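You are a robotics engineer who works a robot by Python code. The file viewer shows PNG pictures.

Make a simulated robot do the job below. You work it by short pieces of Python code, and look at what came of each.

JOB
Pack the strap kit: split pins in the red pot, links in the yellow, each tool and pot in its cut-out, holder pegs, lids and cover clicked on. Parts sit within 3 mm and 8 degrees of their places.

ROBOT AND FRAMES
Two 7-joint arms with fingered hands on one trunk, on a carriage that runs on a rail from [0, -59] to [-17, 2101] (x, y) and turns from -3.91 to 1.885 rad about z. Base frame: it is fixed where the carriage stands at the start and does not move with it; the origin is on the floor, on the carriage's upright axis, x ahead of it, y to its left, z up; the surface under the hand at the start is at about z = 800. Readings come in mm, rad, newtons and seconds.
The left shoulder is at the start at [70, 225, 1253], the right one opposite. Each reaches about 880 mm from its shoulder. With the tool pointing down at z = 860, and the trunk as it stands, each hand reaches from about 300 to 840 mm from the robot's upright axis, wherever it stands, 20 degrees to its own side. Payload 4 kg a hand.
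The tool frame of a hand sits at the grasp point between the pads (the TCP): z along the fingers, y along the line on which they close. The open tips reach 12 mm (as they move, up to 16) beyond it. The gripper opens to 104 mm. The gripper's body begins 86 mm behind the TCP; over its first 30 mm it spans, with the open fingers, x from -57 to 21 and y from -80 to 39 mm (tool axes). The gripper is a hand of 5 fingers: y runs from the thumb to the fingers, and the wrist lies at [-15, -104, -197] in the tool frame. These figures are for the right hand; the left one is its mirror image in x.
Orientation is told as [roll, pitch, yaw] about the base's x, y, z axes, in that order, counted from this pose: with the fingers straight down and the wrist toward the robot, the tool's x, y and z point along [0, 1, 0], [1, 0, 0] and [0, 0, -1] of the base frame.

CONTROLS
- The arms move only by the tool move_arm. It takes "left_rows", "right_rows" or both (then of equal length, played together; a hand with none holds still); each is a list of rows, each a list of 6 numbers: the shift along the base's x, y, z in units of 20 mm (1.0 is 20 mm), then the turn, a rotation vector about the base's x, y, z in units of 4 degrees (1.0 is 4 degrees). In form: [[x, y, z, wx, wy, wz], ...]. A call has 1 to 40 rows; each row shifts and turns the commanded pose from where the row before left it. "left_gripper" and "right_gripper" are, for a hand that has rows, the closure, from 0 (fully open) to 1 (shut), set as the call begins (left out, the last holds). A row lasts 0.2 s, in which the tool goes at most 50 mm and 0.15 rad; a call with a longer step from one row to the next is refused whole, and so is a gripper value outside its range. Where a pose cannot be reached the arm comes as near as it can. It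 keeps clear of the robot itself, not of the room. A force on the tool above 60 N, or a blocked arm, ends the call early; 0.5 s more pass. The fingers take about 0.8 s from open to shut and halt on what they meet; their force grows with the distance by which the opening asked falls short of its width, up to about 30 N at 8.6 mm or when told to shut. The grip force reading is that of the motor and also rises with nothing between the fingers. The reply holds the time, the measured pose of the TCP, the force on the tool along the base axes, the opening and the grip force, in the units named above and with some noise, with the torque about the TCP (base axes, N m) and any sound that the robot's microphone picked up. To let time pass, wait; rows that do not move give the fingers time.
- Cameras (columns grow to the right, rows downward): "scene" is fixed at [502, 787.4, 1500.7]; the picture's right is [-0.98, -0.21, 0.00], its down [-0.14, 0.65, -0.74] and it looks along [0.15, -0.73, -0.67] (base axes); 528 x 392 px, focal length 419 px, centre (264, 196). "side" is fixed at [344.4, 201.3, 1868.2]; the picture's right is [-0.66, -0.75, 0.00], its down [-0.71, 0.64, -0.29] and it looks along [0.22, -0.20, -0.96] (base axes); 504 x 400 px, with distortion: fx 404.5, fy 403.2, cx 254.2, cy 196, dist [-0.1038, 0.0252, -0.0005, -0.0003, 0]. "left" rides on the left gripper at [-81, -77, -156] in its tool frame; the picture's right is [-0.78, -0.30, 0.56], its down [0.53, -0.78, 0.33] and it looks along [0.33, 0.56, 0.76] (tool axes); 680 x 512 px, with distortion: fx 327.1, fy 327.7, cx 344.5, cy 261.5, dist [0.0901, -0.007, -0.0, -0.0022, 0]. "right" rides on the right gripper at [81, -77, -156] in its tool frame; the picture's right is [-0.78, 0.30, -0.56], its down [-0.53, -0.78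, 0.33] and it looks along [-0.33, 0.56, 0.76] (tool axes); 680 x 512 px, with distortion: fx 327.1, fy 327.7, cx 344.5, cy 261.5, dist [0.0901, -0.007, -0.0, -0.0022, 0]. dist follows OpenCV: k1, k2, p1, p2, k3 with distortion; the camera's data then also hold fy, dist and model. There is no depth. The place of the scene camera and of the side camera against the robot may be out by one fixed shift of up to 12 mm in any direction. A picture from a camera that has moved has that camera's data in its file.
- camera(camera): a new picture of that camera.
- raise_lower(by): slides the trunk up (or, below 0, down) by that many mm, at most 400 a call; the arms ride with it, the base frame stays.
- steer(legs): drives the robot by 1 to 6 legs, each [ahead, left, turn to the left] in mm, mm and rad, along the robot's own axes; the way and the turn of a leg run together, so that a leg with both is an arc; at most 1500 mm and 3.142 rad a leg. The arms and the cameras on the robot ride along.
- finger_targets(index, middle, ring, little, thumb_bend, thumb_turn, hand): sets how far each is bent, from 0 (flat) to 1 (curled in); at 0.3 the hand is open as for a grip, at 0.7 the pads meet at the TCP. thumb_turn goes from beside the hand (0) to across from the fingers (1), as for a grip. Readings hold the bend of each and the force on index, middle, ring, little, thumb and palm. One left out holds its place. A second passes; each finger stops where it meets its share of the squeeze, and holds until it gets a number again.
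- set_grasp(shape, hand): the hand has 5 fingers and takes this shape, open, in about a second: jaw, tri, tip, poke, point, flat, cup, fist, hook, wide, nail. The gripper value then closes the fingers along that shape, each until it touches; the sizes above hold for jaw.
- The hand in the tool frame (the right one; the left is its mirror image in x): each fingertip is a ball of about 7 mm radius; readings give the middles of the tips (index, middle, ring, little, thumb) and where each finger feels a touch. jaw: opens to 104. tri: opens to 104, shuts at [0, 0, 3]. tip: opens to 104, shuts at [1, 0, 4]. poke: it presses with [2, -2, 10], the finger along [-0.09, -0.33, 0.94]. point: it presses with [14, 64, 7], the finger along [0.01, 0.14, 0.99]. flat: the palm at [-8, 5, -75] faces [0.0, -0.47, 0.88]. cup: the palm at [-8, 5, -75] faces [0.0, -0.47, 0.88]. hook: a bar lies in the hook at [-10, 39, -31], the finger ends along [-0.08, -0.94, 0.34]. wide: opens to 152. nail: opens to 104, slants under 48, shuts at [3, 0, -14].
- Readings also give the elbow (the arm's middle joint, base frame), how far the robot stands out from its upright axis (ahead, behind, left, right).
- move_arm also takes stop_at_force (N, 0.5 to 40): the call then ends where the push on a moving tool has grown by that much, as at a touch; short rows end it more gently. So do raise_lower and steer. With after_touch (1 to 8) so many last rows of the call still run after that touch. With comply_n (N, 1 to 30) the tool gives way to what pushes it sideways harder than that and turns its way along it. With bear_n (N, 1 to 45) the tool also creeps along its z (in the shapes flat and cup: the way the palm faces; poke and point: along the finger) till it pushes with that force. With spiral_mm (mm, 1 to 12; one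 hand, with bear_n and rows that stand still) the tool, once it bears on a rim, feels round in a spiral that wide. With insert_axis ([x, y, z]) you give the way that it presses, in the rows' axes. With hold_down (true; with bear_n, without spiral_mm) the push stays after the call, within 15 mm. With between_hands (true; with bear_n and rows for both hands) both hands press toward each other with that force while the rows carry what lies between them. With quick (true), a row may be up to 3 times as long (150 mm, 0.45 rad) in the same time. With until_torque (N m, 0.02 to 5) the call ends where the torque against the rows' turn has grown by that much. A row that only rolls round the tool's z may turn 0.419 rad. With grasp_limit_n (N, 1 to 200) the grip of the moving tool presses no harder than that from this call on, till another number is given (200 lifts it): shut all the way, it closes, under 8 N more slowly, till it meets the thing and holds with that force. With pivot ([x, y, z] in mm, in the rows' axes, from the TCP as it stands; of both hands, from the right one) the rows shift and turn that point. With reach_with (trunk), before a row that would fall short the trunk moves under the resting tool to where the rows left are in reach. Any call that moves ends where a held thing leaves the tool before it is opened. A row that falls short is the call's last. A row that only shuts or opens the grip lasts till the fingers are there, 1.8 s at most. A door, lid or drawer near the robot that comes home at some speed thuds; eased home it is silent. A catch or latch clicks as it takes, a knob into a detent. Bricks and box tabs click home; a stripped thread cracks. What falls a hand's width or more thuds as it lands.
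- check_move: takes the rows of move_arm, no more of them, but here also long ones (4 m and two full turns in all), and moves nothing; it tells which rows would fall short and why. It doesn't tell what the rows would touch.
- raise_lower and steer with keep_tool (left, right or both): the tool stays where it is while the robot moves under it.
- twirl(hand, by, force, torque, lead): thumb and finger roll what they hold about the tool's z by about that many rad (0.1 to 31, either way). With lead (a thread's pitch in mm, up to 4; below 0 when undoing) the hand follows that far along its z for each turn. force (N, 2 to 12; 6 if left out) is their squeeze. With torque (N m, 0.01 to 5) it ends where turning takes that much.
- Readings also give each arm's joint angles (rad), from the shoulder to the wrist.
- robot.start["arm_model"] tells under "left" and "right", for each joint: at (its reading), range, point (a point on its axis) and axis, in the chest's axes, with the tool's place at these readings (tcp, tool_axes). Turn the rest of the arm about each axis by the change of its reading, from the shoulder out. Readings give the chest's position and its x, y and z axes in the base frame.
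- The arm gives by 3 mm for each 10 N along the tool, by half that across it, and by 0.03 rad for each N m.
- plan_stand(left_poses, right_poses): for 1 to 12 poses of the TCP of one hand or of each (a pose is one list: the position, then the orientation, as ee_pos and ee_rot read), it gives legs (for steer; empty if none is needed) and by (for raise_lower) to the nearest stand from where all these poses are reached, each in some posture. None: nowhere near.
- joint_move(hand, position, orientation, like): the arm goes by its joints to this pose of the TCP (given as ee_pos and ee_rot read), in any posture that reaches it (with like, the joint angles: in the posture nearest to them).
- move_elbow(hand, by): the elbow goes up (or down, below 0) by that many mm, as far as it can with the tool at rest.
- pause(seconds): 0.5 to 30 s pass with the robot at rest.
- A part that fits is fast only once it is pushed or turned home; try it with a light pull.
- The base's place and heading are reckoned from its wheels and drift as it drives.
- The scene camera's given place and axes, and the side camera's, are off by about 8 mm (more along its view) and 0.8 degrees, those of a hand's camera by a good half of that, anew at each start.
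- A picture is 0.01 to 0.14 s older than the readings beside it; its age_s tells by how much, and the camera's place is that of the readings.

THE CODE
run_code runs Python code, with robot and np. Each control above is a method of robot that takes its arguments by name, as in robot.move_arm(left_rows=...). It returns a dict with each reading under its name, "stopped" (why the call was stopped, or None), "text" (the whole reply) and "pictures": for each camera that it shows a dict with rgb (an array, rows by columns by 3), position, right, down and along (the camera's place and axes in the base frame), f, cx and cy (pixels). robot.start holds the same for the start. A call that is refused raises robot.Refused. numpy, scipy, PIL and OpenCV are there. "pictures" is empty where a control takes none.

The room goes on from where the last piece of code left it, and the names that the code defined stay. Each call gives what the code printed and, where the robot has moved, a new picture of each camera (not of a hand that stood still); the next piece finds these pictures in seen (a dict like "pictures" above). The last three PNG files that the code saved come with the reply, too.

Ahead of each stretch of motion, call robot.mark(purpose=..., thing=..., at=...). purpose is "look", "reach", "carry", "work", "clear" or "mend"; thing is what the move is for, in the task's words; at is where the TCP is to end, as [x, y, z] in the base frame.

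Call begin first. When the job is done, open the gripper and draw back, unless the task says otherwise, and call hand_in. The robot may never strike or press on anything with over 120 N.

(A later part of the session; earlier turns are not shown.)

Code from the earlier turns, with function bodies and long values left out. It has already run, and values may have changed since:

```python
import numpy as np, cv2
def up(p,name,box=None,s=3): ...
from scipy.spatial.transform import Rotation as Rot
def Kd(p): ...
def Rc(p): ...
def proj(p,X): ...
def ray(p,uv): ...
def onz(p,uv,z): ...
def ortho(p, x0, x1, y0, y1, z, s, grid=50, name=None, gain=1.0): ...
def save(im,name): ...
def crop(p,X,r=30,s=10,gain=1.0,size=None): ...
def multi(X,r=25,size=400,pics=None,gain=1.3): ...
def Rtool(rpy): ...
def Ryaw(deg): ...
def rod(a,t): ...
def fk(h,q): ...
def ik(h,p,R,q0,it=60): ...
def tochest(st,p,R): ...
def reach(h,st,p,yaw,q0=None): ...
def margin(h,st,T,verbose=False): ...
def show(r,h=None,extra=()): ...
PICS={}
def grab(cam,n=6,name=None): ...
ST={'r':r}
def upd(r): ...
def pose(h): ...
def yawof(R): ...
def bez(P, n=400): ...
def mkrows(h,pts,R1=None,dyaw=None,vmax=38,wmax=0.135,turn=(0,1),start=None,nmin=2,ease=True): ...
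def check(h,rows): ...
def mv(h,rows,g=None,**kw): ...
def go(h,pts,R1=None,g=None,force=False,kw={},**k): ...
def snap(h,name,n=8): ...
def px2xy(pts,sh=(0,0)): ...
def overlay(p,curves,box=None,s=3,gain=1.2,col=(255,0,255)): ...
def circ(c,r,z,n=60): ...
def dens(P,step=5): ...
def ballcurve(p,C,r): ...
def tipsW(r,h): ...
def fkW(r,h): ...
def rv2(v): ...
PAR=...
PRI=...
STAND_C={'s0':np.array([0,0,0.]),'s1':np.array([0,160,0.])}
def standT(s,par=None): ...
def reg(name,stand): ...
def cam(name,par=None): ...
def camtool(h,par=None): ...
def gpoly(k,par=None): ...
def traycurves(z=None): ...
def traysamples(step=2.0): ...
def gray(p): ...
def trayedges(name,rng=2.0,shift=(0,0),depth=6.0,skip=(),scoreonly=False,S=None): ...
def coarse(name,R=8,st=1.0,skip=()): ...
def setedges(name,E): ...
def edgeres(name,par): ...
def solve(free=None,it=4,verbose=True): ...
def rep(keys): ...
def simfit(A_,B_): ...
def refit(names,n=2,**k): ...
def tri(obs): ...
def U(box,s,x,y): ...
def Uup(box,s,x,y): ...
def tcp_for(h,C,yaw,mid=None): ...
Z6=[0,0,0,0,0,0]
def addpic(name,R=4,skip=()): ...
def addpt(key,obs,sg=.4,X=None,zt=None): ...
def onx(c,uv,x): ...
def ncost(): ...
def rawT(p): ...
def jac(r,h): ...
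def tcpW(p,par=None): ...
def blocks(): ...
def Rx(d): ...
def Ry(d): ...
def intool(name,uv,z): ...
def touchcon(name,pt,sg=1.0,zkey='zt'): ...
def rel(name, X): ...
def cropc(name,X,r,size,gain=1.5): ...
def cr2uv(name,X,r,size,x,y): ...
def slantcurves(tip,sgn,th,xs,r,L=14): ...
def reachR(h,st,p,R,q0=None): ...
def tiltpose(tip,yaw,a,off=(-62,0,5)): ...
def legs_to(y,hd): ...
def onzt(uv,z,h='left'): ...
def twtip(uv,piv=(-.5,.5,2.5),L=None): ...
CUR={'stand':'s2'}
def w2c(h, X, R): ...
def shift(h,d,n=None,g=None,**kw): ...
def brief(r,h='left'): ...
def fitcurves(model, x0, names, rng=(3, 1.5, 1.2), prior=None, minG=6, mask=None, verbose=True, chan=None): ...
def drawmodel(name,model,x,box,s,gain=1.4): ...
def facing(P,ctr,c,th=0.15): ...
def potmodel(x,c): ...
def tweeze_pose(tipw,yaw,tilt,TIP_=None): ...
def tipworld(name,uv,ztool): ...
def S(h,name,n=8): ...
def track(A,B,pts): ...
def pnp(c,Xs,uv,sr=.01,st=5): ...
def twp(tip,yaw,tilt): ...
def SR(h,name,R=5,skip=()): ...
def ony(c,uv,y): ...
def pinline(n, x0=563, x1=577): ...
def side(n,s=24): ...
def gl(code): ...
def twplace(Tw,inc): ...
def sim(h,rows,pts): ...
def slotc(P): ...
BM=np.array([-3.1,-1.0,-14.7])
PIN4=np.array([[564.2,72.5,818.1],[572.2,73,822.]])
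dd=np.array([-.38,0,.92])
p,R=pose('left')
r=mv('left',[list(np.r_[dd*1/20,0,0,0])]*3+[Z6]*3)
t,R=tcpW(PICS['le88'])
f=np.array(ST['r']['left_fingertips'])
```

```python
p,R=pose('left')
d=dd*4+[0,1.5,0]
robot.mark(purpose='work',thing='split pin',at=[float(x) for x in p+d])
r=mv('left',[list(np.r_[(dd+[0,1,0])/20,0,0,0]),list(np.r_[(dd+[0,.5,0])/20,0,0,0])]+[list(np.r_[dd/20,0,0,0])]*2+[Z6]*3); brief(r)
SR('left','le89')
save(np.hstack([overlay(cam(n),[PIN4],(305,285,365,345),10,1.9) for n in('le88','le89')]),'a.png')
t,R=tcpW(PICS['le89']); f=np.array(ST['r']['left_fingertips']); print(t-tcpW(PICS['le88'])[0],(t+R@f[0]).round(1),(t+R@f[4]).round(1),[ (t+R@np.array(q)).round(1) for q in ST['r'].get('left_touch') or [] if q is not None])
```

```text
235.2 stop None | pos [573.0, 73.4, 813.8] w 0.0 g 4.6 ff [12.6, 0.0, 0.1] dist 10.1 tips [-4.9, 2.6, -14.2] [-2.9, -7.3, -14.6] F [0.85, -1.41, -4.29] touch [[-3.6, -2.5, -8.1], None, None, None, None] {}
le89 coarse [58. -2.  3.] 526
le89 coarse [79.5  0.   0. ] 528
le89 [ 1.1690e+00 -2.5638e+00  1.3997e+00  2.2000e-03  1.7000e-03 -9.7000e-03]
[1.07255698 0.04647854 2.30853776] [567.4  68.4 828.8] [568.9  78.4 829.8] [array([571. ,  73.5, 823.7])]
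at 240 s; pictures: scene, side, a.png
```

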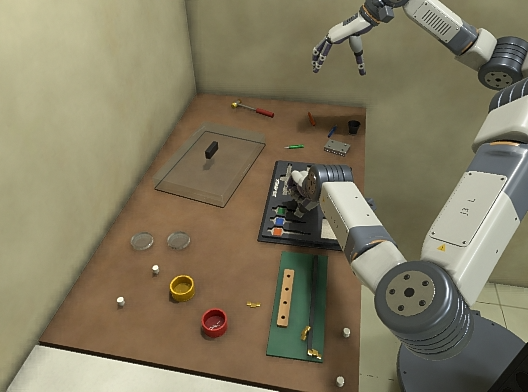

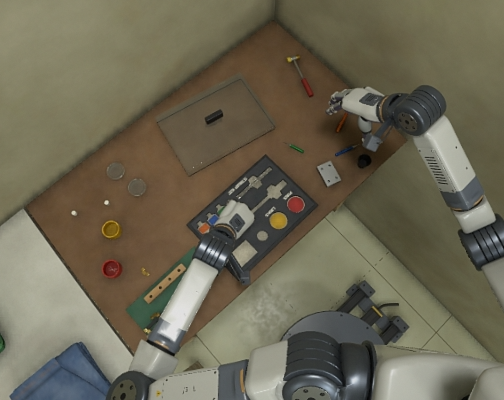

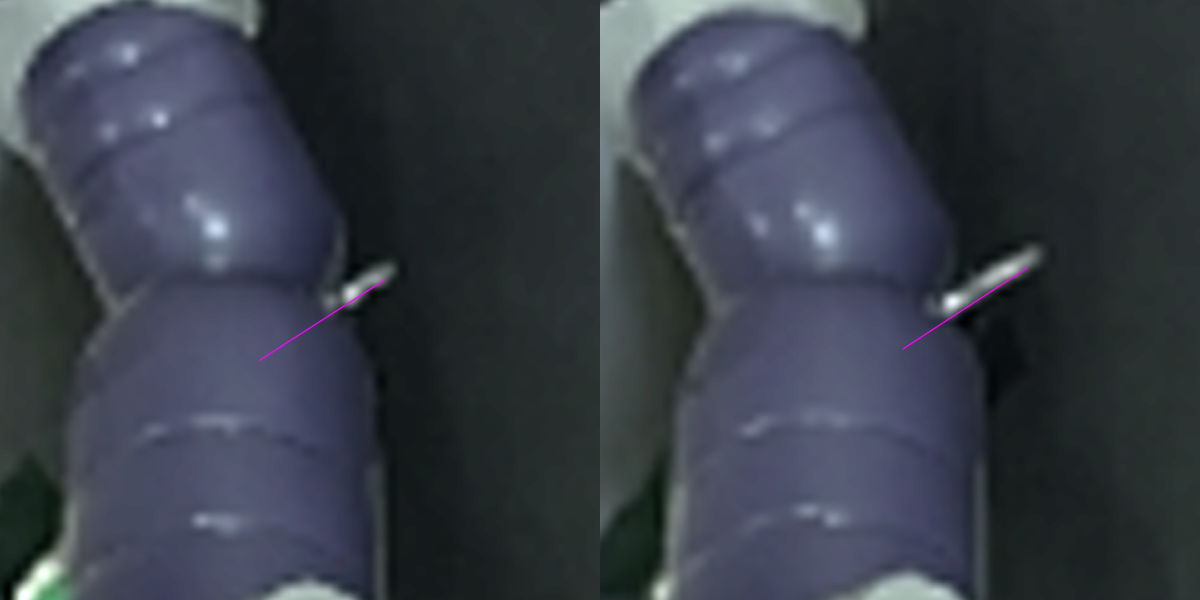

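```python
r=upd(robot.pause(seconds=1)); brief(r)
SR('left','le90')
t,R=tcpW(PICS['le90']); f=np.array(ST['r']['left_fingertips']); print(t-tcpW(PICS['le89'])[0],(t+R@f[0]).round(1),(t+R@f[4]).round(1),[ (t+R@np.array(q)).round(1) for q in ST['r'].get('left_touch') or [] if q is not None])
save(np.hstack([overlay(cam(n),[PIN4],(305,285,365,345),10,1.9) for n in('le89','le90')]),'a.png')
save(np.hstack([side(n,14) for n in ('le85','le89','le90')]),'b.png')
```

```text
242.2 stop None | pos [572.5, 71.8, 815.5] w 0.0 g 5.0 ff [15.5, 0.1, 0.1] dist 9.1 tips [-4.9, 1.6, -13.8] [-1.9, -6.9, -14.8] F [0.9, -1.29, 0.21] touch [[-4.9, -3.1, -8.3], None, None, None, None] {}
le90 coarse [59.3 -1.5  2.5] 546
le90 coarse [80.9  0.   0. ] 545
le90 [ 1.8393e+00 -2.2905e+00  5.8530e-01  3.3000e-03  1.3000e-03 -1.1600e-02]
[ 0.34379714 -0.46016953  0.40221872] [567.9  69.  828.8] [570.1  77.5 830.8] [array([570.1,  73.6, 823.7])]
at 242 s; pictures: scene, side, a.png, b.png
```

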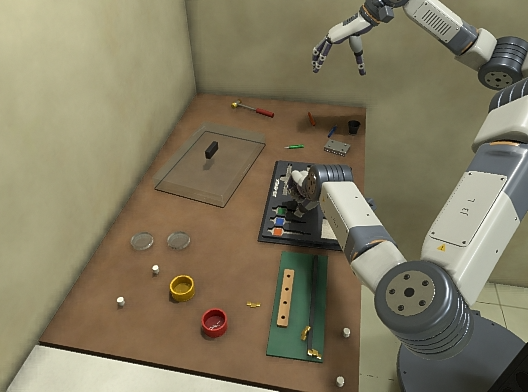

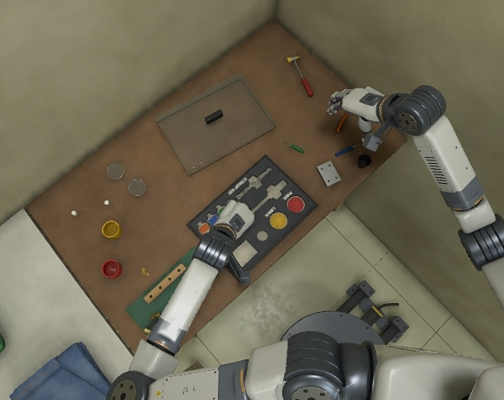

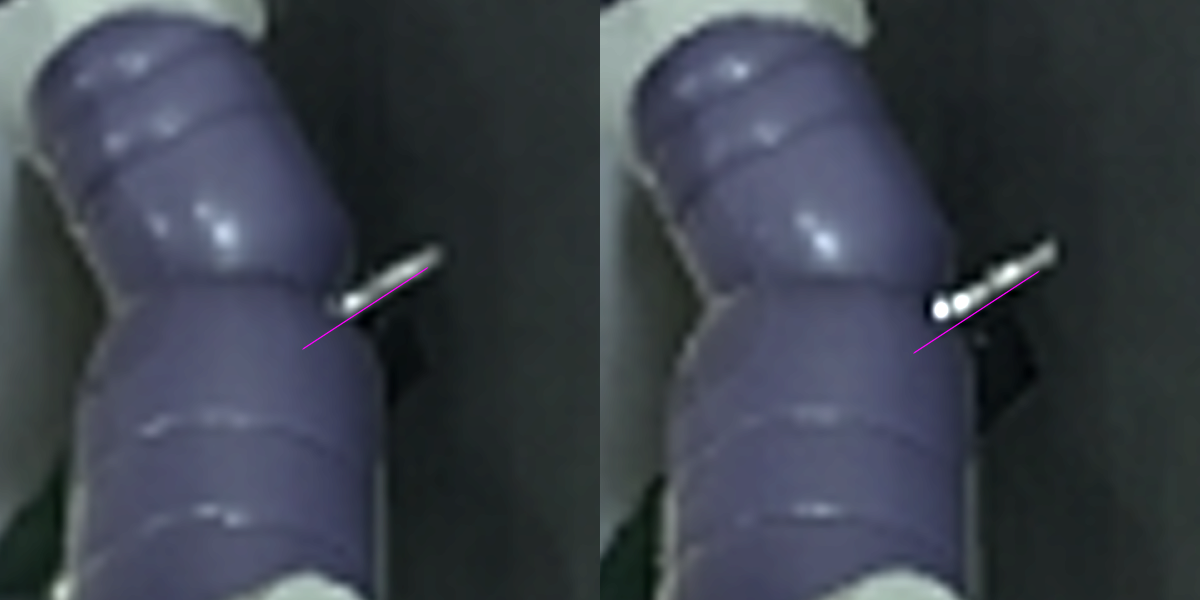

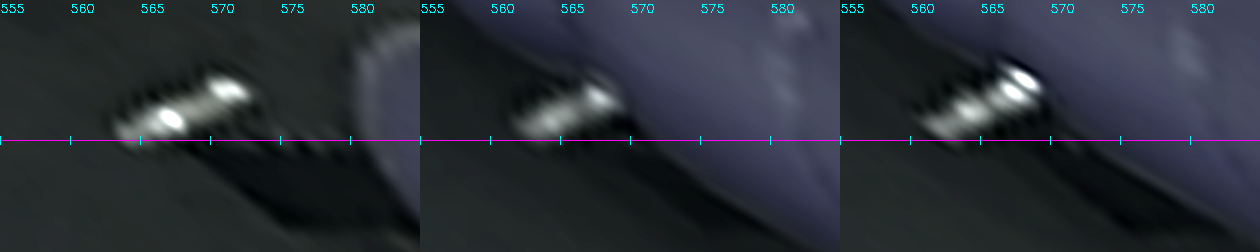

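```python
p,R=pose('left')
CP=np.array([-4.3,-2.6,-8.5])
def lever(dirn,dist,rot,n=40,**kw):
    p,R=pose('left'); dirn=np.array(dirn,float); dirn/=np.linalg.norm(dirn)
    robot.mark(purpose='work',thing='split pin',at=[float(x) for x in p+dirn*dist])
    rows=[list(np.r_[dirn*dist/(n-3)/20,R[:,1]*rot/(n-3)/4])]*(n-3)+[Z6]*3
    r=mv('left',rows,pivot=[float(x) for x in R@CP],**kw); brief(r); return r
def look4(n,prev):
    SR('left',n)
    t,R=tcpW(PICS[n]); f=np.array(ST['r']['left_fingertips']); print('CP',(t+R@CP).round(1),'balls',(t+R@f[0]).round(1),(t+R@f[4]).round(1),[ (t+R@np.array(q)).round(1) for q in ST['r'].get('left_touch') or [] if q is not None])
    save(np.hstack([overlay(cam(k),[PIN4],(305,275,375,345),9,1.9) for k in(prev,n)]),'a.png')
lever([-.6,0,.8],5,8)
look4('le91','le90')
```

```text
250.3 stop None | pos [569.1, 73.3, 821.4] w 0.0 g 30.2 ff [0.0, 0.0, 0.0] dist 7.5 tips [-4.9, 1.6, -13.8] [-2.0, -5.2, -15.2] F [0.22, -0.28, -0.09] touch None {}
le91 coarse [41.5 -4.   4. ] 447
le91 coarse [61.7  0.   0. ] 509
le91 [ 5.4268e+00 -4.1289e+00  6.1570e-01  2.1000e-03  1.3000e-03 -2.6700e-02]
CP [569.9  72.  829. ] balls [566.5  67.9 833.2] [568.2  74.7 835.9] []
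at 255 s; pictures: scene, left, side, a.png
```

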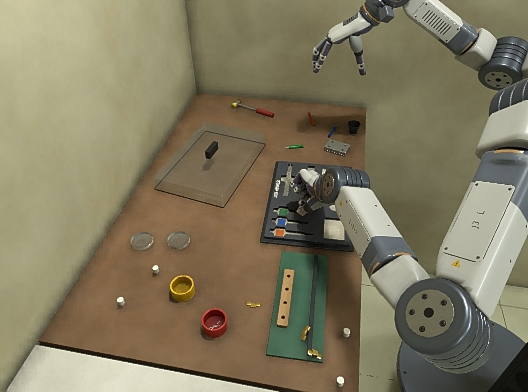

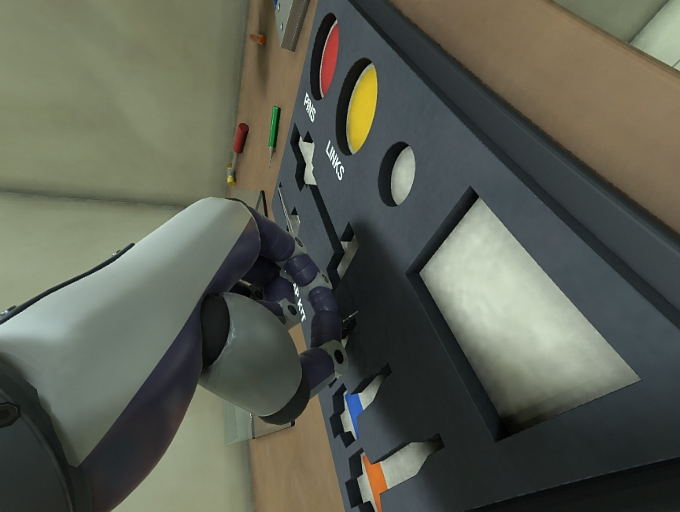

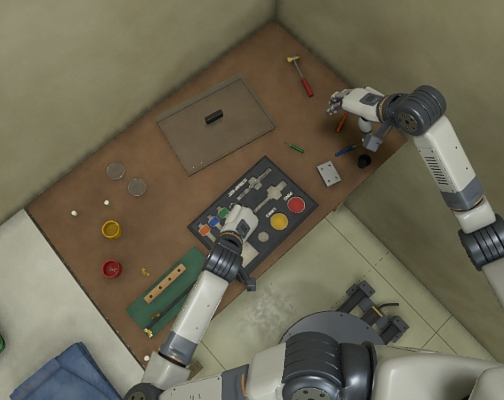

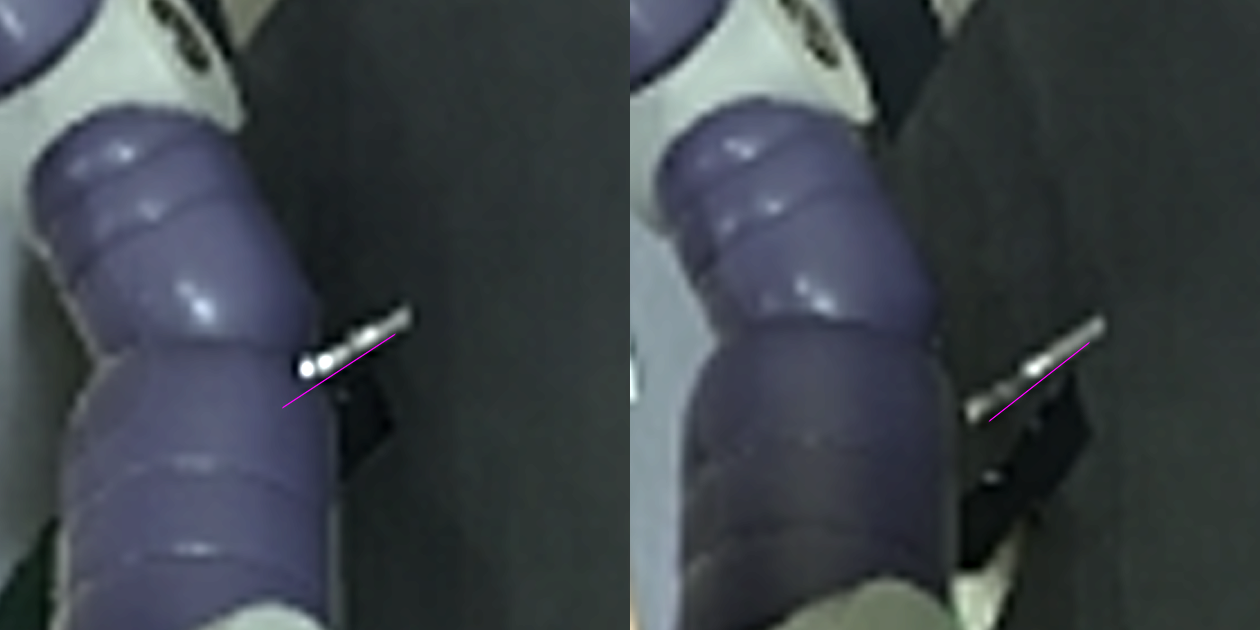

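```python
print(STAND_C,PAR['s2'],PRI['s2'])
def newtray(name,pics,base):
    # a frame in which the tray keeps its old coordinates
    STAND_C[name]=np.array(STAND_C[base]); PAR[name]=PAR[base].copy(); PRI[name]=(PAR[base].copy(),np.array([30,30,.2]))
    for n in pics:
        PICS[n]['stand']=name; PRI['n_'+n]=(np.zeros(6),np.r_[[.7]*3,[.002]*3])
    solve(free=[name]+['n_'+n for n in pics],it=5,verbose=False); CUR['stand']=name; print(PAR[name],[PAR['n_'+n].round(3) for n in pics])
newtray('T1',['le91'],'s2'); addpic('le91',R=2); solve(free=['T1','n_le91'],it=3,verbose=False)
print([(int(a),b and float(b)) for a,b in pinline('le91',559,575)])
save(np.hstack([side(n,20) for n in ('le85','le91')]),'b.png')
save(overlay(cam('le91'),traycurves(),(250,0,680,512),2,1.5),'a.png')
```

```text
{'s0': array([0., 0., 0.]), 's1': array([  0., 160.,   0.]), 's2': array([  0., 110.,   0.])} [0.51840859 0.14055686 0.00112705] (array([0., 0., 0.]), array([1.5  , 2.   , 0.003]))
[ 7.15641411 11.33262038 -0.02570596] [array([ 0.003,  0.006,  0.595,  0.002,  0.001, -0.   ])]
le91 coarse [61.8  0.   0. ] 510
[(559, None), (560, None), (561, None), (562, 818.6), (563, 818.9), (564, 819.5), (565, 820.1), (566, 820.7), (567, 820.8), (568, None), (569, 822.0), (570, None), (571, 823.2), (572, 823.0), (573, None), (574, None)]
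at 255 s; pictures: b.png, a.png
```

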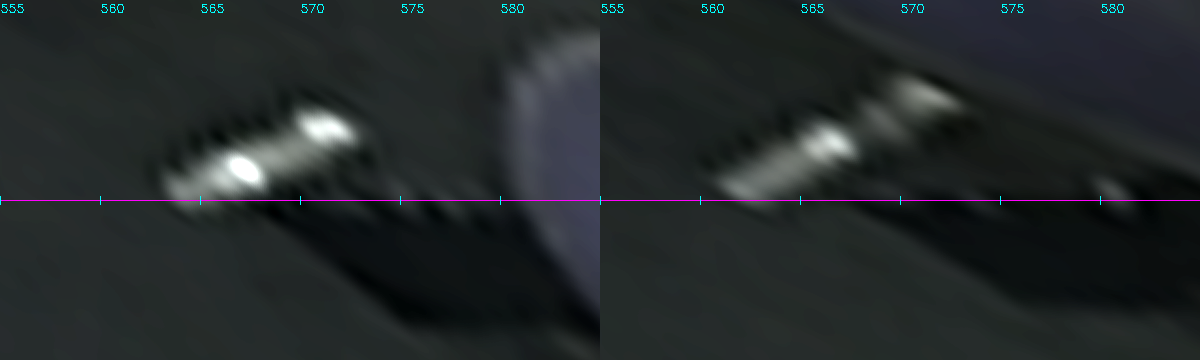

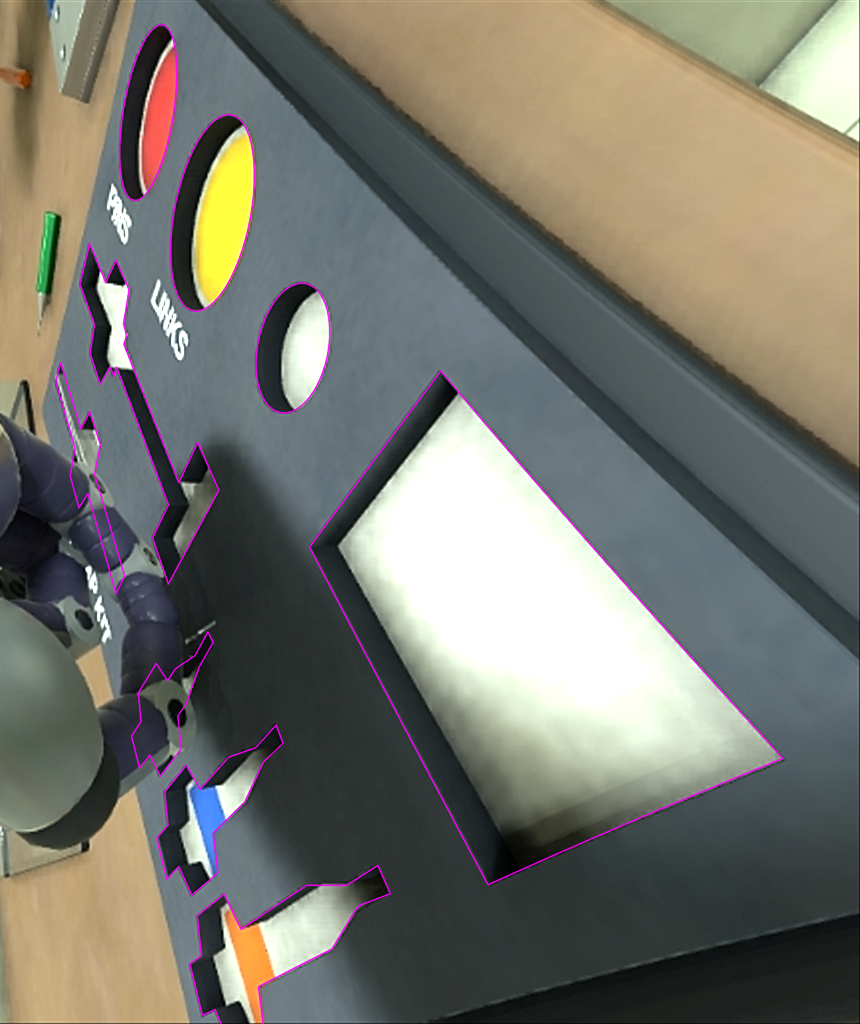

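```python
r=upd(robot.set_grasp(shape='poke',hand='right'))
Rh=Ryaw(20); Xw=np.array([583,-33,818+18])-Rh@np.array([2,-2,10.])
X,Rr=w2c('right',Xw,Rh); print(X,PAR['o_right'],PAR['j_right'])
p,R=pose('right')
rows=mkrows('right',[np.array([560,-110,930.]),X+[0,-12,35],X],Rr,vmax=36); print(len(rows),check('right',rows))
```

```text
[581.01478934 -31.70217174 842.61354692] [ 2.36513208e-01  4.59797558e-02 -8.00935398e-01 -6.68451952e-05
  3.29377846e-04 -8.79083354e-04] [ 0.00497608 -0.00133496 -0.00067041  0.00234636  0.00108791  0.00215845
 -0.0003528 ]
10 right hand would fall short: row 6, 7, 8, 9 (row 6: the arm would meet the robot's body; short by 22.0 mm and 0.035 rad; no clear posture reaches the last pose from here; it does with the tool turned by [0.192, -0.489, 0.0] rad about the base axes; with reach_with the robot looks for a place from which the rows are in reach)
right fingertips at the last pose, as now bent (base frame): [[581.0, -30.0, 840.0], [582.0, -41.0, 889.0], [584.0, -58.0, 897.0], [588.0, -70.0, 904.0], [576.0, -27.0, 884.0]]
at 260 s; pictures: scene, right, side
```

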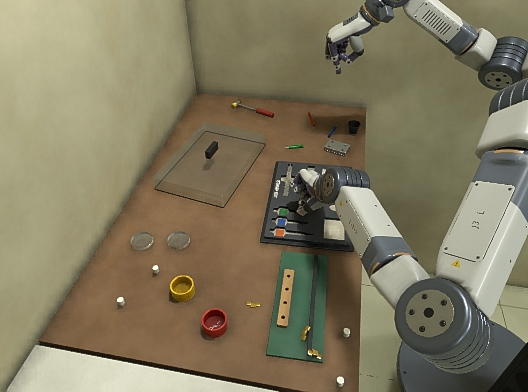

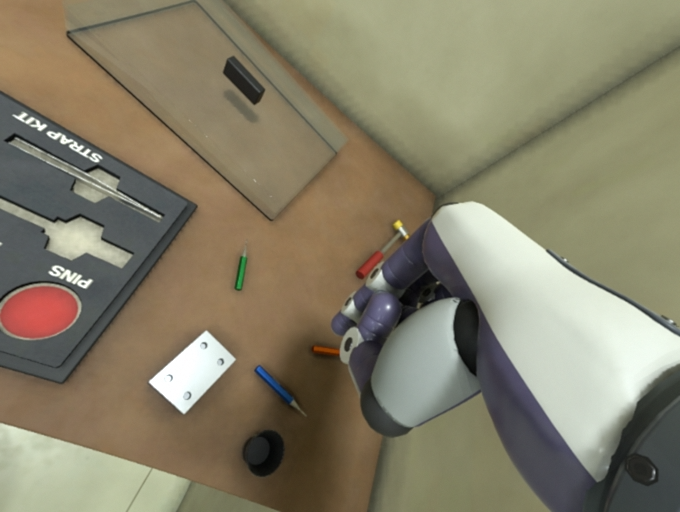

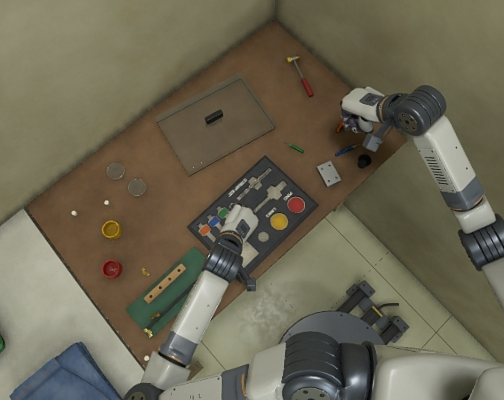

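```python
qL=ST['r']['left_joint angles']; qR=ST['r']['right_joint angles']
for yw in (-20,0,40,60):
  for lean in (0,-20):
    Rh=Rot.from_rotvec([0,np.radians(lean),0]).as_matrix()@Ryaw(yw); Xw=np.array([583,-33,818])-Rh@np.array([2,-2,10.]); X,Rr=w2c('right',Xw,Rh)
    print(yw,lean,check('right',mkrows('right',[np.array([560,-110,930.]),X+[0,-12,35],X],Rr,vmax=36))[:130].replace('\n',' '))
for st in [(110,-.92,1190),(110,-.6,1190),(110,-.4,1190),(110,-.2,1190),(110,0,1190)]:
    o=[]
    for nm,p_,R_ in [('P4',(570,73,812),Ryaw(-88)@Ry(10)),('P4b',(560,73,835),Ryaw(-88)@Ry(30)),('red',(681,399,825),Ryaw(-60)),('L1',(623,343,795),Ryaw(-90)),('L2',(518,393,798),Ryaw(-90)),('L2b',(518,393,798),Ryaw(0)),('yel',(766,337,825),Ryaw(-60))]:
        m,j,e,q=reachR('left',st,p_,R_,qL); o.append(f'{nm}:{m:.2f}(j{j})')
    m,j,e,q=reachR('right',st,(583,-33,828),Ryaw(20),qR); o.append(f'hold:{m:.2f}(j{j}) elbow{e}')
    print(st,o)
```

```text
-20 0 right hand would fall short: row 6, 7, 8, 9, 10 (row 6: the arm would meet the robot's body; short by 21.0 mm and 0.017 rad; no cl
-20 -20 right hand would fall short: row 8, 9, 10 (row 8: the arm would meet the robot's body; short by 36.0 mm and 0.052 rad; no clear po
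0 0 right hand would fall short: row 6, 7, 8, 9, 10 (row 6: the arm would meet the robot's body; short by 10.0 mm and 0.0 rad; no clea
0 -20 right hand would fall short: row 8, 9, 10 (row 8: the arm would meet the robot's body; short by 11.0 mm and 0.017 rad; the last po
40 0 right hand would fall short: row 6, 7, 8, 9, 10 (row 6: the arm would meet the robot's body; short by 18.0 mm and 0.035 rad; no cl
40 -20 right hand would fall short: row 8, 9, 10 (row 8: the arm would meet the robot's body; short by 11.0 mm and 0.035 rad; the last po
60 0 right hand would fall short: row 6, 7, 8, 9, 10 (row 6: the arm would meet the robot's body; short by 33.0 mm and 0.122 rad; no cl
60 -20 right hand would fall short: row 7, 8, 9, 10 (row 7: the arm would meet the robot's body; short by 8.0 mm and 0.035 rad; no clear 
(110, -0.92, 1190) ['P4:0.28(j1)', 'P4b:0.21(j4)', 'red:0.04(j1)', 'L1:0.04(j1)', 'L2:0.02(j1)', 'L2b:0.13(j1)', 'yel:0.20(j1)', 'hold:-1.71(j2) elbow[143.0, -211.0, 1045.0]']
(110, -0.6, 1190) ['P4:0.60(j4)', 'P4b:0.35(j4)', 'red:0.37(j1)', 'L1:0.34(j5)', 'L2:0.02(j1)', 'L2b:0.32(j4)', 'yel:0.57(j4)', 'hold:0.15(j2) elbow[186.0, -172.0, 973.0]']
(110, -0.4, 1190) ['P4:0.75(j4)', 'P4b:0.48(j4)', 'red:0.80(j4)', 'L1:-0.50(j1)', 'L2:0.21(j1)', 'L2b:0.36(j4)', 'yel:0.41(j4)', 'hold:0.38(j2) elbow[202.0, -198.0, 946.0]']
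(110, -0.2, 1190) ['P4:0.78(j6)', 'P4b:0.64(j4)', 'red:0.65(j4)', 'L1:0.59(j6)', 'L2:-0.22(j1)', 'L2b:0.44(j4)', 'yel:0.08(j4)', 'hold:0.60(j2) elbow[218.0, -221.0, 928.0]']
(110, 0, 1190) ['P4:0.57(j2)', 'P4b:0.66(j2)', 'red:0.40(j4)', 'L1:0.44(j4)', 'L2:0.57(j6)', 'L2b:0.56(j4)', 'yel:-0.56(j4)', 'hold:0.68(j6) elbow[233.0, -243.0, 920.0]']
at 265 s; pictures: scene, side
```

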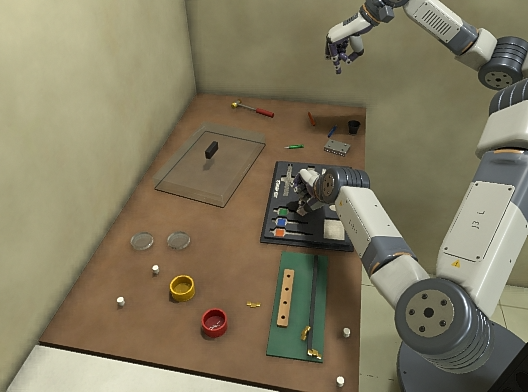

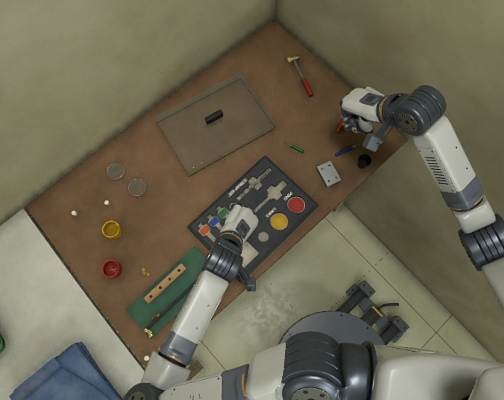

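```python
Rn=Ryaw(-88.5)@Ry(10)@Rx(-1.5)
t,R=tcpW(PICS['le91']); p,Rr0=pose('left')
Xw=np.array([568.3,72.8,818+7.4+22])-Rn@BM
X=rel('le91',Xw); Rr=Rr0@R.T@Rn
robot.mark(purpose='mend',thing='split pin',at=[float(x) for x in X])
r=go('left',[X],Rr,g=.865,wmax=.11); brief(r)
r=upd(robot.steer(legs=legs_to(ST['r']['chest position'][1],-.35),keep_tool='both')); print(r['text'][:900]); print(r['robot x, y, heading'],r['chest position'],r['left_elbow'],r['right_elbow'])
```

```text
267.8 stop None | pos [564.6, 74.4, 830.7] w 15.0 g 0.1 ff [0.0, 0.0, 0.1] dist 29.9 tips [-3.6, 15.2, -13.8] [-1.4, -14.6, -14.8] F [0.7, 0.6, 0.0] touch None {}
t: 273.0
left_ee_pos: [564.8, 71.4, 829.6]
left_ee_rot: [0.171, -0.026, -1.528]
left_ft_force: [0.0, 0.2, 0.4]
left_moment: [0.01, -0.01, 0.01]
left_gripper_width: 14.6
left_grasp_force: 0.3
left_shape: nail
left_bend: [0.73, 0.93, 0.95, 0.96, 0.5, 1.0]
left_finger forces: [0.0, 0.0, 0.0, 0.0, 0.0, 0.0]
left_fingertips: [[-3.6, 15.2, -13.8], [7.6, -4.0, -47.1], [24.9, -7.8, -54.3], [35.6, -9.4, -61.9], [-1.4, -14.6, -14.8]]
left_joint angles: [0.524, 0.675, -0.62, 1.782, 1.075, -1.152, -0.62]
left_elbow: [354.5, 434.5, 961.1]
right_ee_pos: [515.5, -245.9, 1025.6]
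right_ee_rot: [0.002, -0.002, 0.008]
right_ft_force: [-0.4, -0.4, 0.9]
right_moment: [0.0, -0.03, 0.0]
right_gripper_width: 0.0
right_grasp_force: 0.0
right_shape: poke
right_bend: [0.71, 0.93, 0.95, 0.96, 1.0, 1.0]
right_finger forces: [0.0, 0.1, 0.1, 0.0, 0.0, 0.0]
right_fingertips: [[1.7, -0.5, 3.1], [-9.6, -3.1, -46.7], [-24
[-3.8, 106.2, -0.358] [-1.1, 109.8, 1189.7] [354.5, 434.5, 961.1] [192.9, -318.1, 995.8]
at 273 s; pictures: scene, right, left, side
```

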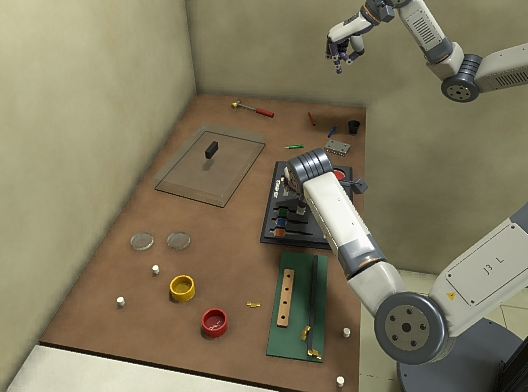

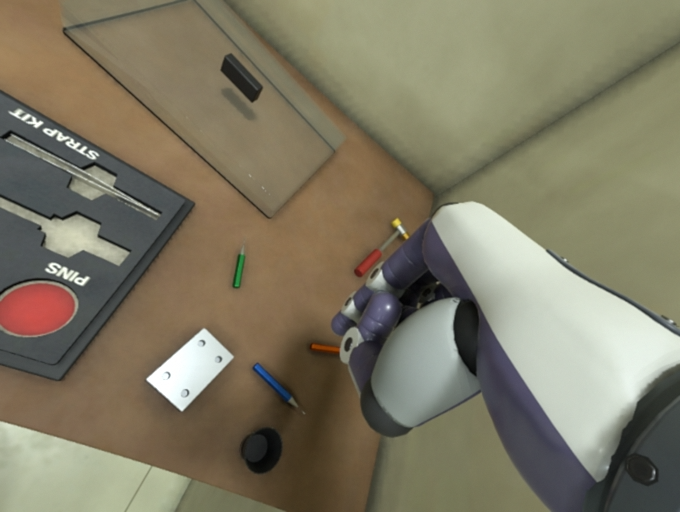

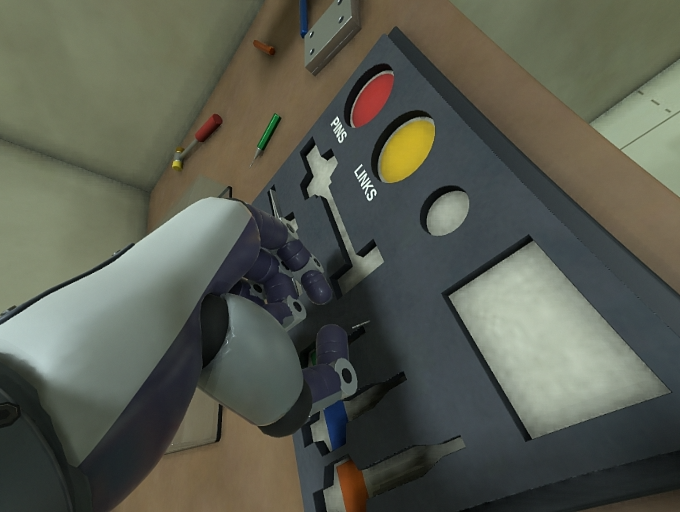

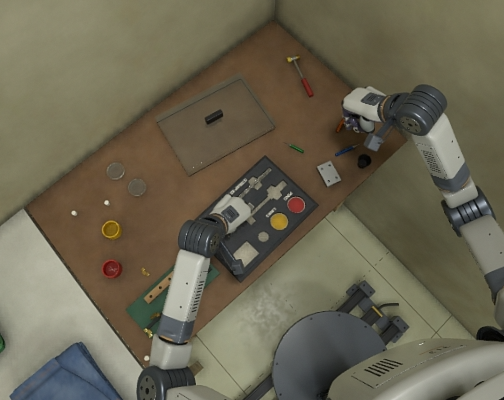

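```python
S('left','le92'); S('right','ri3')
STAND_C['T2']=np.array(STAND_C['T1']); PAR['T2']=PAR['T1'].copy(); PRI['T2']=(PAR['T1'].copy(),np.array([4,4,.01])); CUR['stand']='T2'
for n in ('le92','ri3'):
    PICS[n]['stand']='T2'; PRI['n_'+n]=(np.zeros(6),np.r_[[3.]*3,[.008]*3]); addpic(n,R=7); solve(free=['n_'+n],it=3,verbose=False); addpic(n,R=1.5); solve(free=['n_'+n],it=3,verbose=False); print(n,PAR['n_'+n].round(4))
for n in ('le92','ri3'): PRI['n_'+n]=(np.zeros(6),np.r_[[.8]*3,[.002]*3])
solve(free=['T2','n_le92','n_ri3'],it=4,verbose=False); print(PAR['T2'],PAR['n_le92'].round(4),PAR['n_ri3'].round(4))
Rh=Ryaw(20); Xw=np.array([583,-33,818+14])-Rh@np.array([2,-2,10.])
X,Rr=w2c('right',Xw,Rh); print(X)
rows=mkrows('right',[np.array([560,-110,930.]),X+[0,-12,35],X],Rr,vmax=36); print(len(rows),check('right',rows))
save(np.hstack([side(n,20) for n in ('le91','le92')]),'b.png')
save(overlay(cam('ri3'),traycurves(),(0,60,300,400),3,1.2),'a.png')
```

```text
le92 coarse [83.7  0.   1. ] 513
le92 coarse [86.  0.  0.] 514
le92 [-1.2860e-01 -1.0804e+00  5.6060e-01  2.0000e-04  9.0000e-04 -1.3000e-03]
ri3 coarse [29.9  0.   1. ] 185
ri3 coarse [31.9  0.  -0.5] 185
ri3 [ 1.4428e+00  5.0180e-01 -3.4700e-02 -7.0000e-03  2.7000e-03  6.0000e-04]
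[ 7.5471253  10.50210229 -0.0255745 ] [-5.465e-01 -3.349e-01  5.544e-01  1.000e-04  8.000e-04 -1.400e-03] [ 5.6300e-01  3.0210e-01 -1.0346e+00 -2.5000e-03  9.0000e-04  5.0000e-04]
[579.9604452  -31.33282423 837.34260612]
10 every row is in reach
right fingertips at the last pose, as now bent (base frame): [[579.0, -30.0, 835.0], [581.0, -41.0, 885.0], [583.0, -57.0, 893.0], [587.0, -70.0, 900.0], [575.0, -26.0, 879.0]]
at 273 s; pictures: scene, side, b.png, a.png
```

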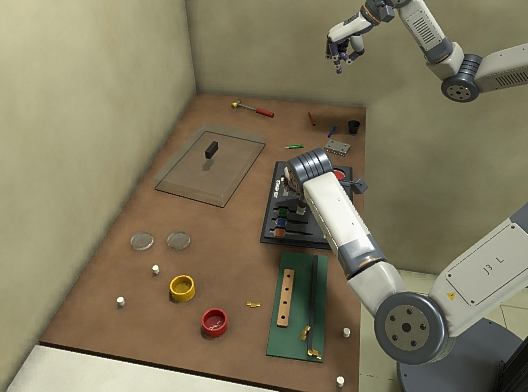

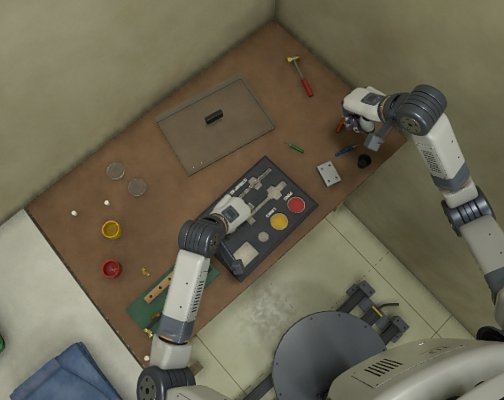

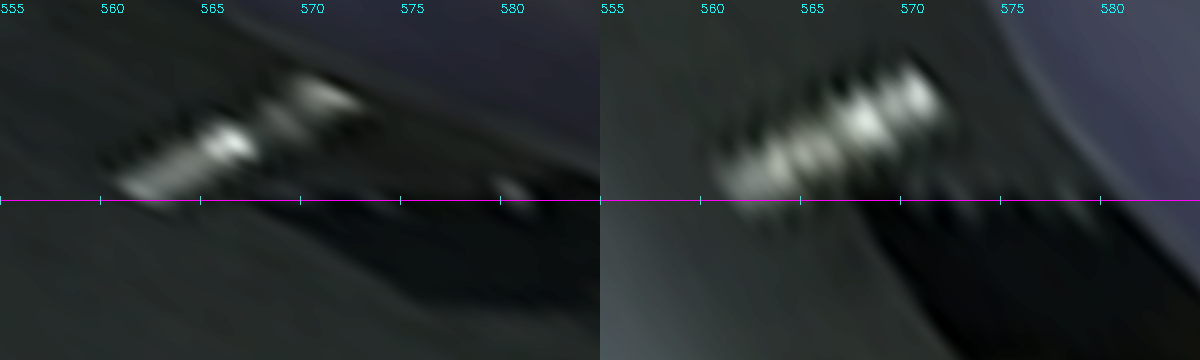

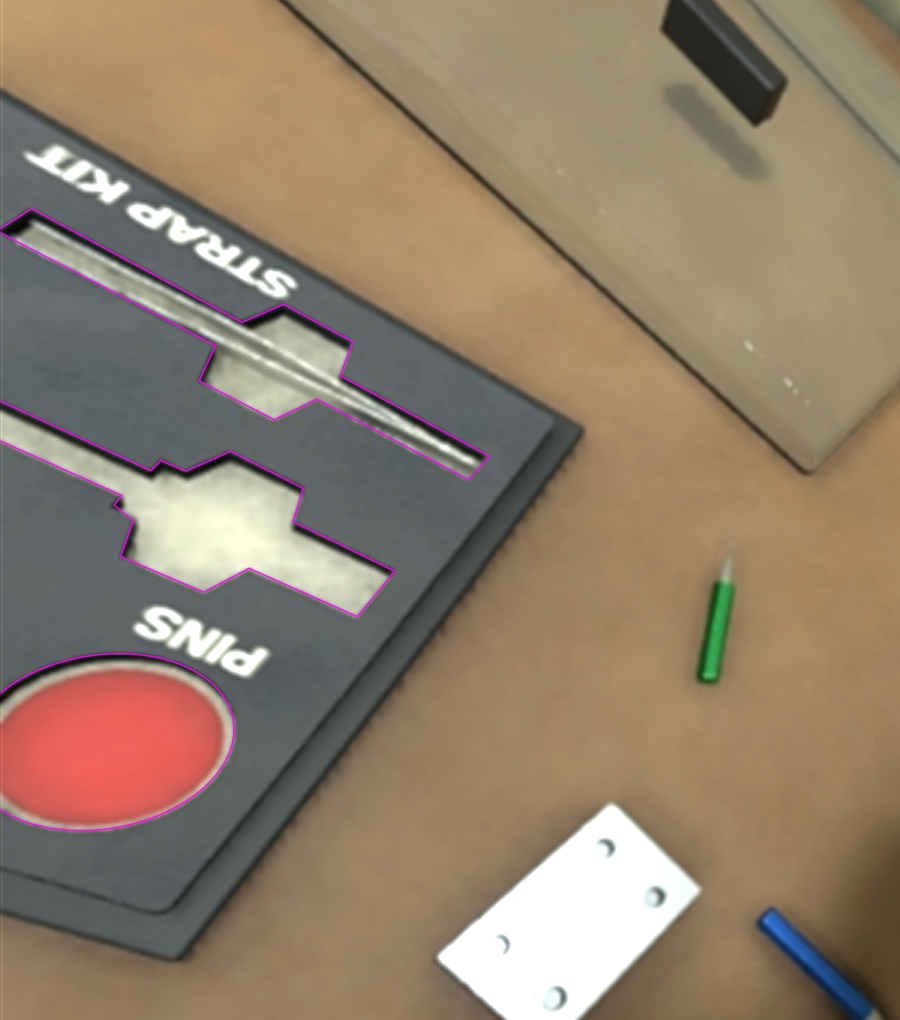

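```python
robot.mark(purpose='mend',thing='tray (hold it down)',at=[float(x) for x in X-[0,0,14]])
r=mv('right',rows); brief(r,'right')
SR('right','ri4')
t,R=tcpW(PICS['ri4']); f=np.array(ST['r']['right_fingertips']); print((t+R@f[0]).round(1))
save(overlay(cam('ri4'),traycurves()+[circ((t+R@f[0])[:2],7,818)],(0,0,680,512),1.6,1.2),'a.png')
```

```text
275.5 stop None | pos [579.6, -32.4, 835.8] w 0.0 g 0.1 ff [0.0, 0.1, 0.1] dist 44.7 tips [1.7, -0.5, 3.1] [7.4, -2.7, -41.2] F [0.7, -0.4, -0.1] touch None {}
ri4 coarse [39.9 -0.5  0.5] 258
ri4 coarse [44.5  0.   0. ] 258
ri4 [ 0.192  -0.604   1.0678 -0.0047  0.0057 -0.0024]
[583.8 -33.1 838.1]
at 275 s; pictures: scene, right, side, a.png
```

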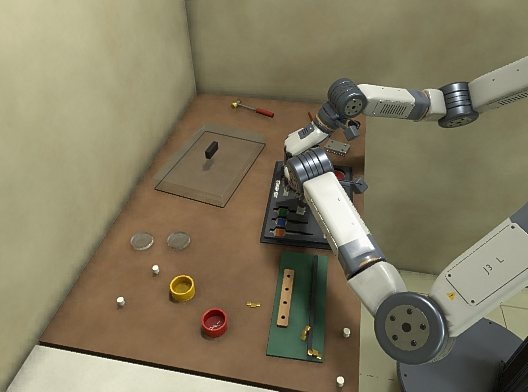

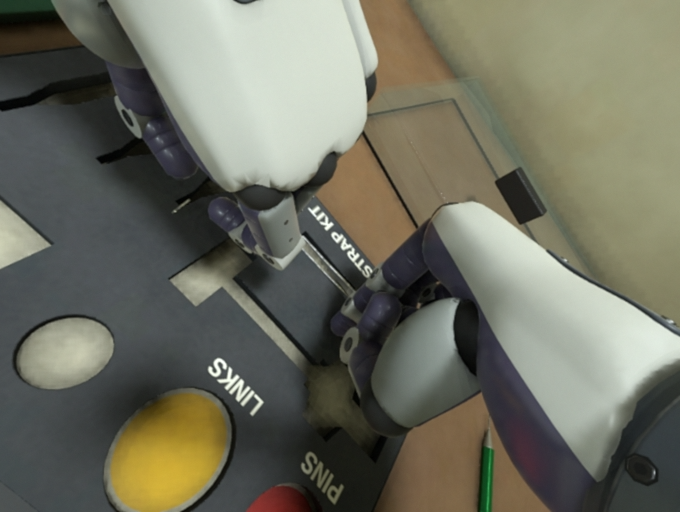

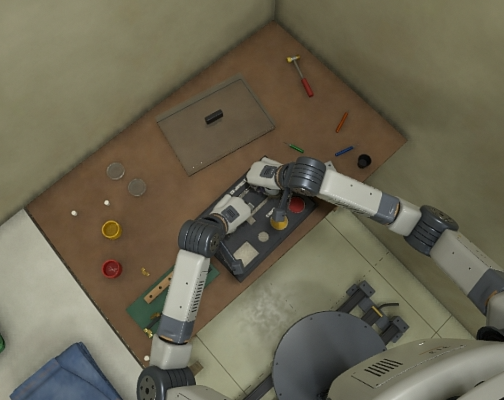

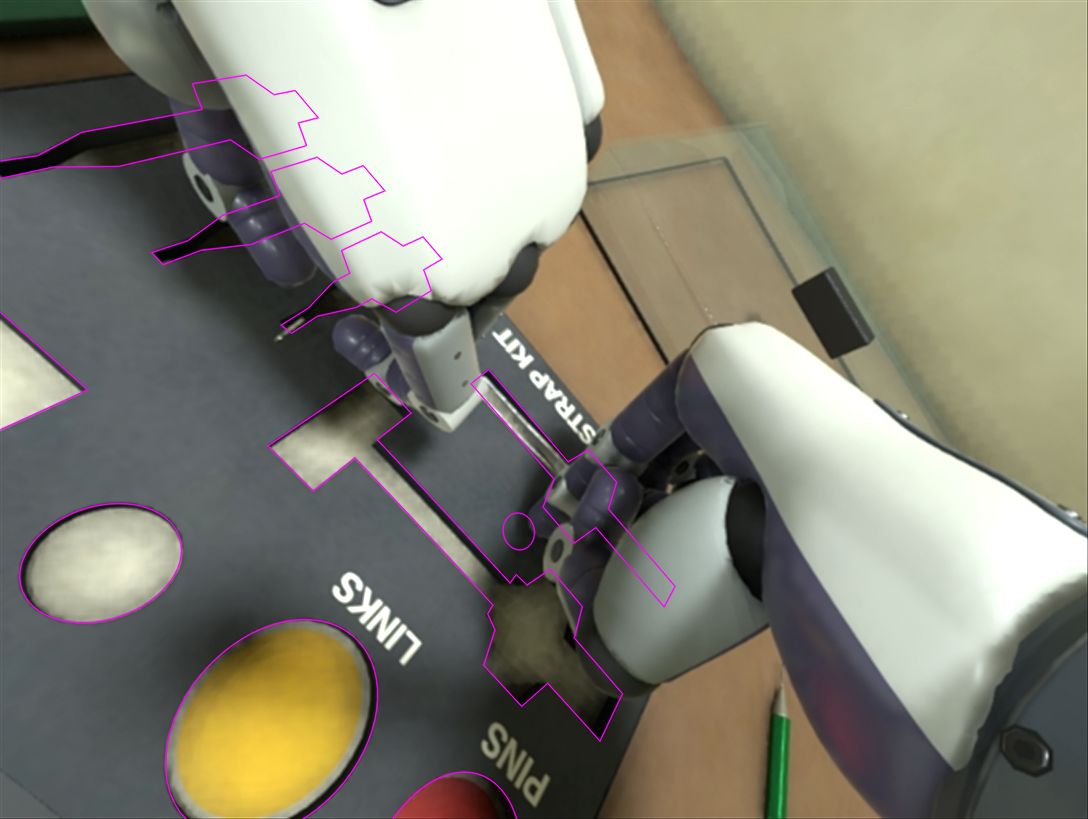

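```python
p,R=pose('right')
robot.mark(purpose='mend',thing='tray (hold it down)',at=[float(x) for x in p+[2,10,-14]])
r=mv('right',[[2/20,7/20,-6/20,0,0,0],[0,3/20,-4/20,0,0,0],[0,0,-2/20,0,0,0]]); brief(r,'right')
try: r=mv('right',[Z6]*6,bear_n=28,hold_down=True,insert_axis=[0,0,-1])
except robot.Refused as e:
    print(e); r=mv('right',[Z6]*6,bear_n=28,hold_down=True)
brief(r,'right')
SR('left','le93')
t,R=tcpW(PICS['le93']); f=np.array(ST['r']['left_fingertips']); print((t+R@f[0]).round(1),(t+R@f[4]).round(1),(t+R@BM).round(1))
PIN4=np.array([[561.8,72.5,818.4],[571.2,72.8,823.5]])
save(overlay(cam('le93'),traycurves()+[PIN4],(200,150,480,420),3.5,1.7),'a.png')
```

```text
276.5 stop None | pos [582.8, -20.2, 827.2] w 0.0 g 0.1 ff [3.6, 0.1, 0.0] dist 44.7 tips [1.7, -0.5, 3.1] [7.4, -2.7, -41.2] F [0.7, -1.1, 3.9] touch [[5.3, 3.3, 11.0], None, None, None, None] {}
278.2 stop None | pos [586.9, -20.2, 824.9] w 0.0 g 0.1 ff [26.4, 0.0, 0.0] dist 42.4 tips [3.7, -4.2, 1.0] [7.4, -2.7, -41.2] F [4.35, -1.84, 18.57] touch [[5.5, -2.0, 8.9], None, None, None, None] {}
le93 coarse [55.3 -0.5  2. ] 350
le93 coarse [66.9  0.   0. ] 352
le93 [ 0.4028 -0.6489  1.3874 -0.      0.0022 -0.0027]
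[566.6  53.9 847.6] [568.1  83.8 848.2] [566.7  70.2 848.2]
at 283 s; pictures: scene, right, left, side, a.png
```

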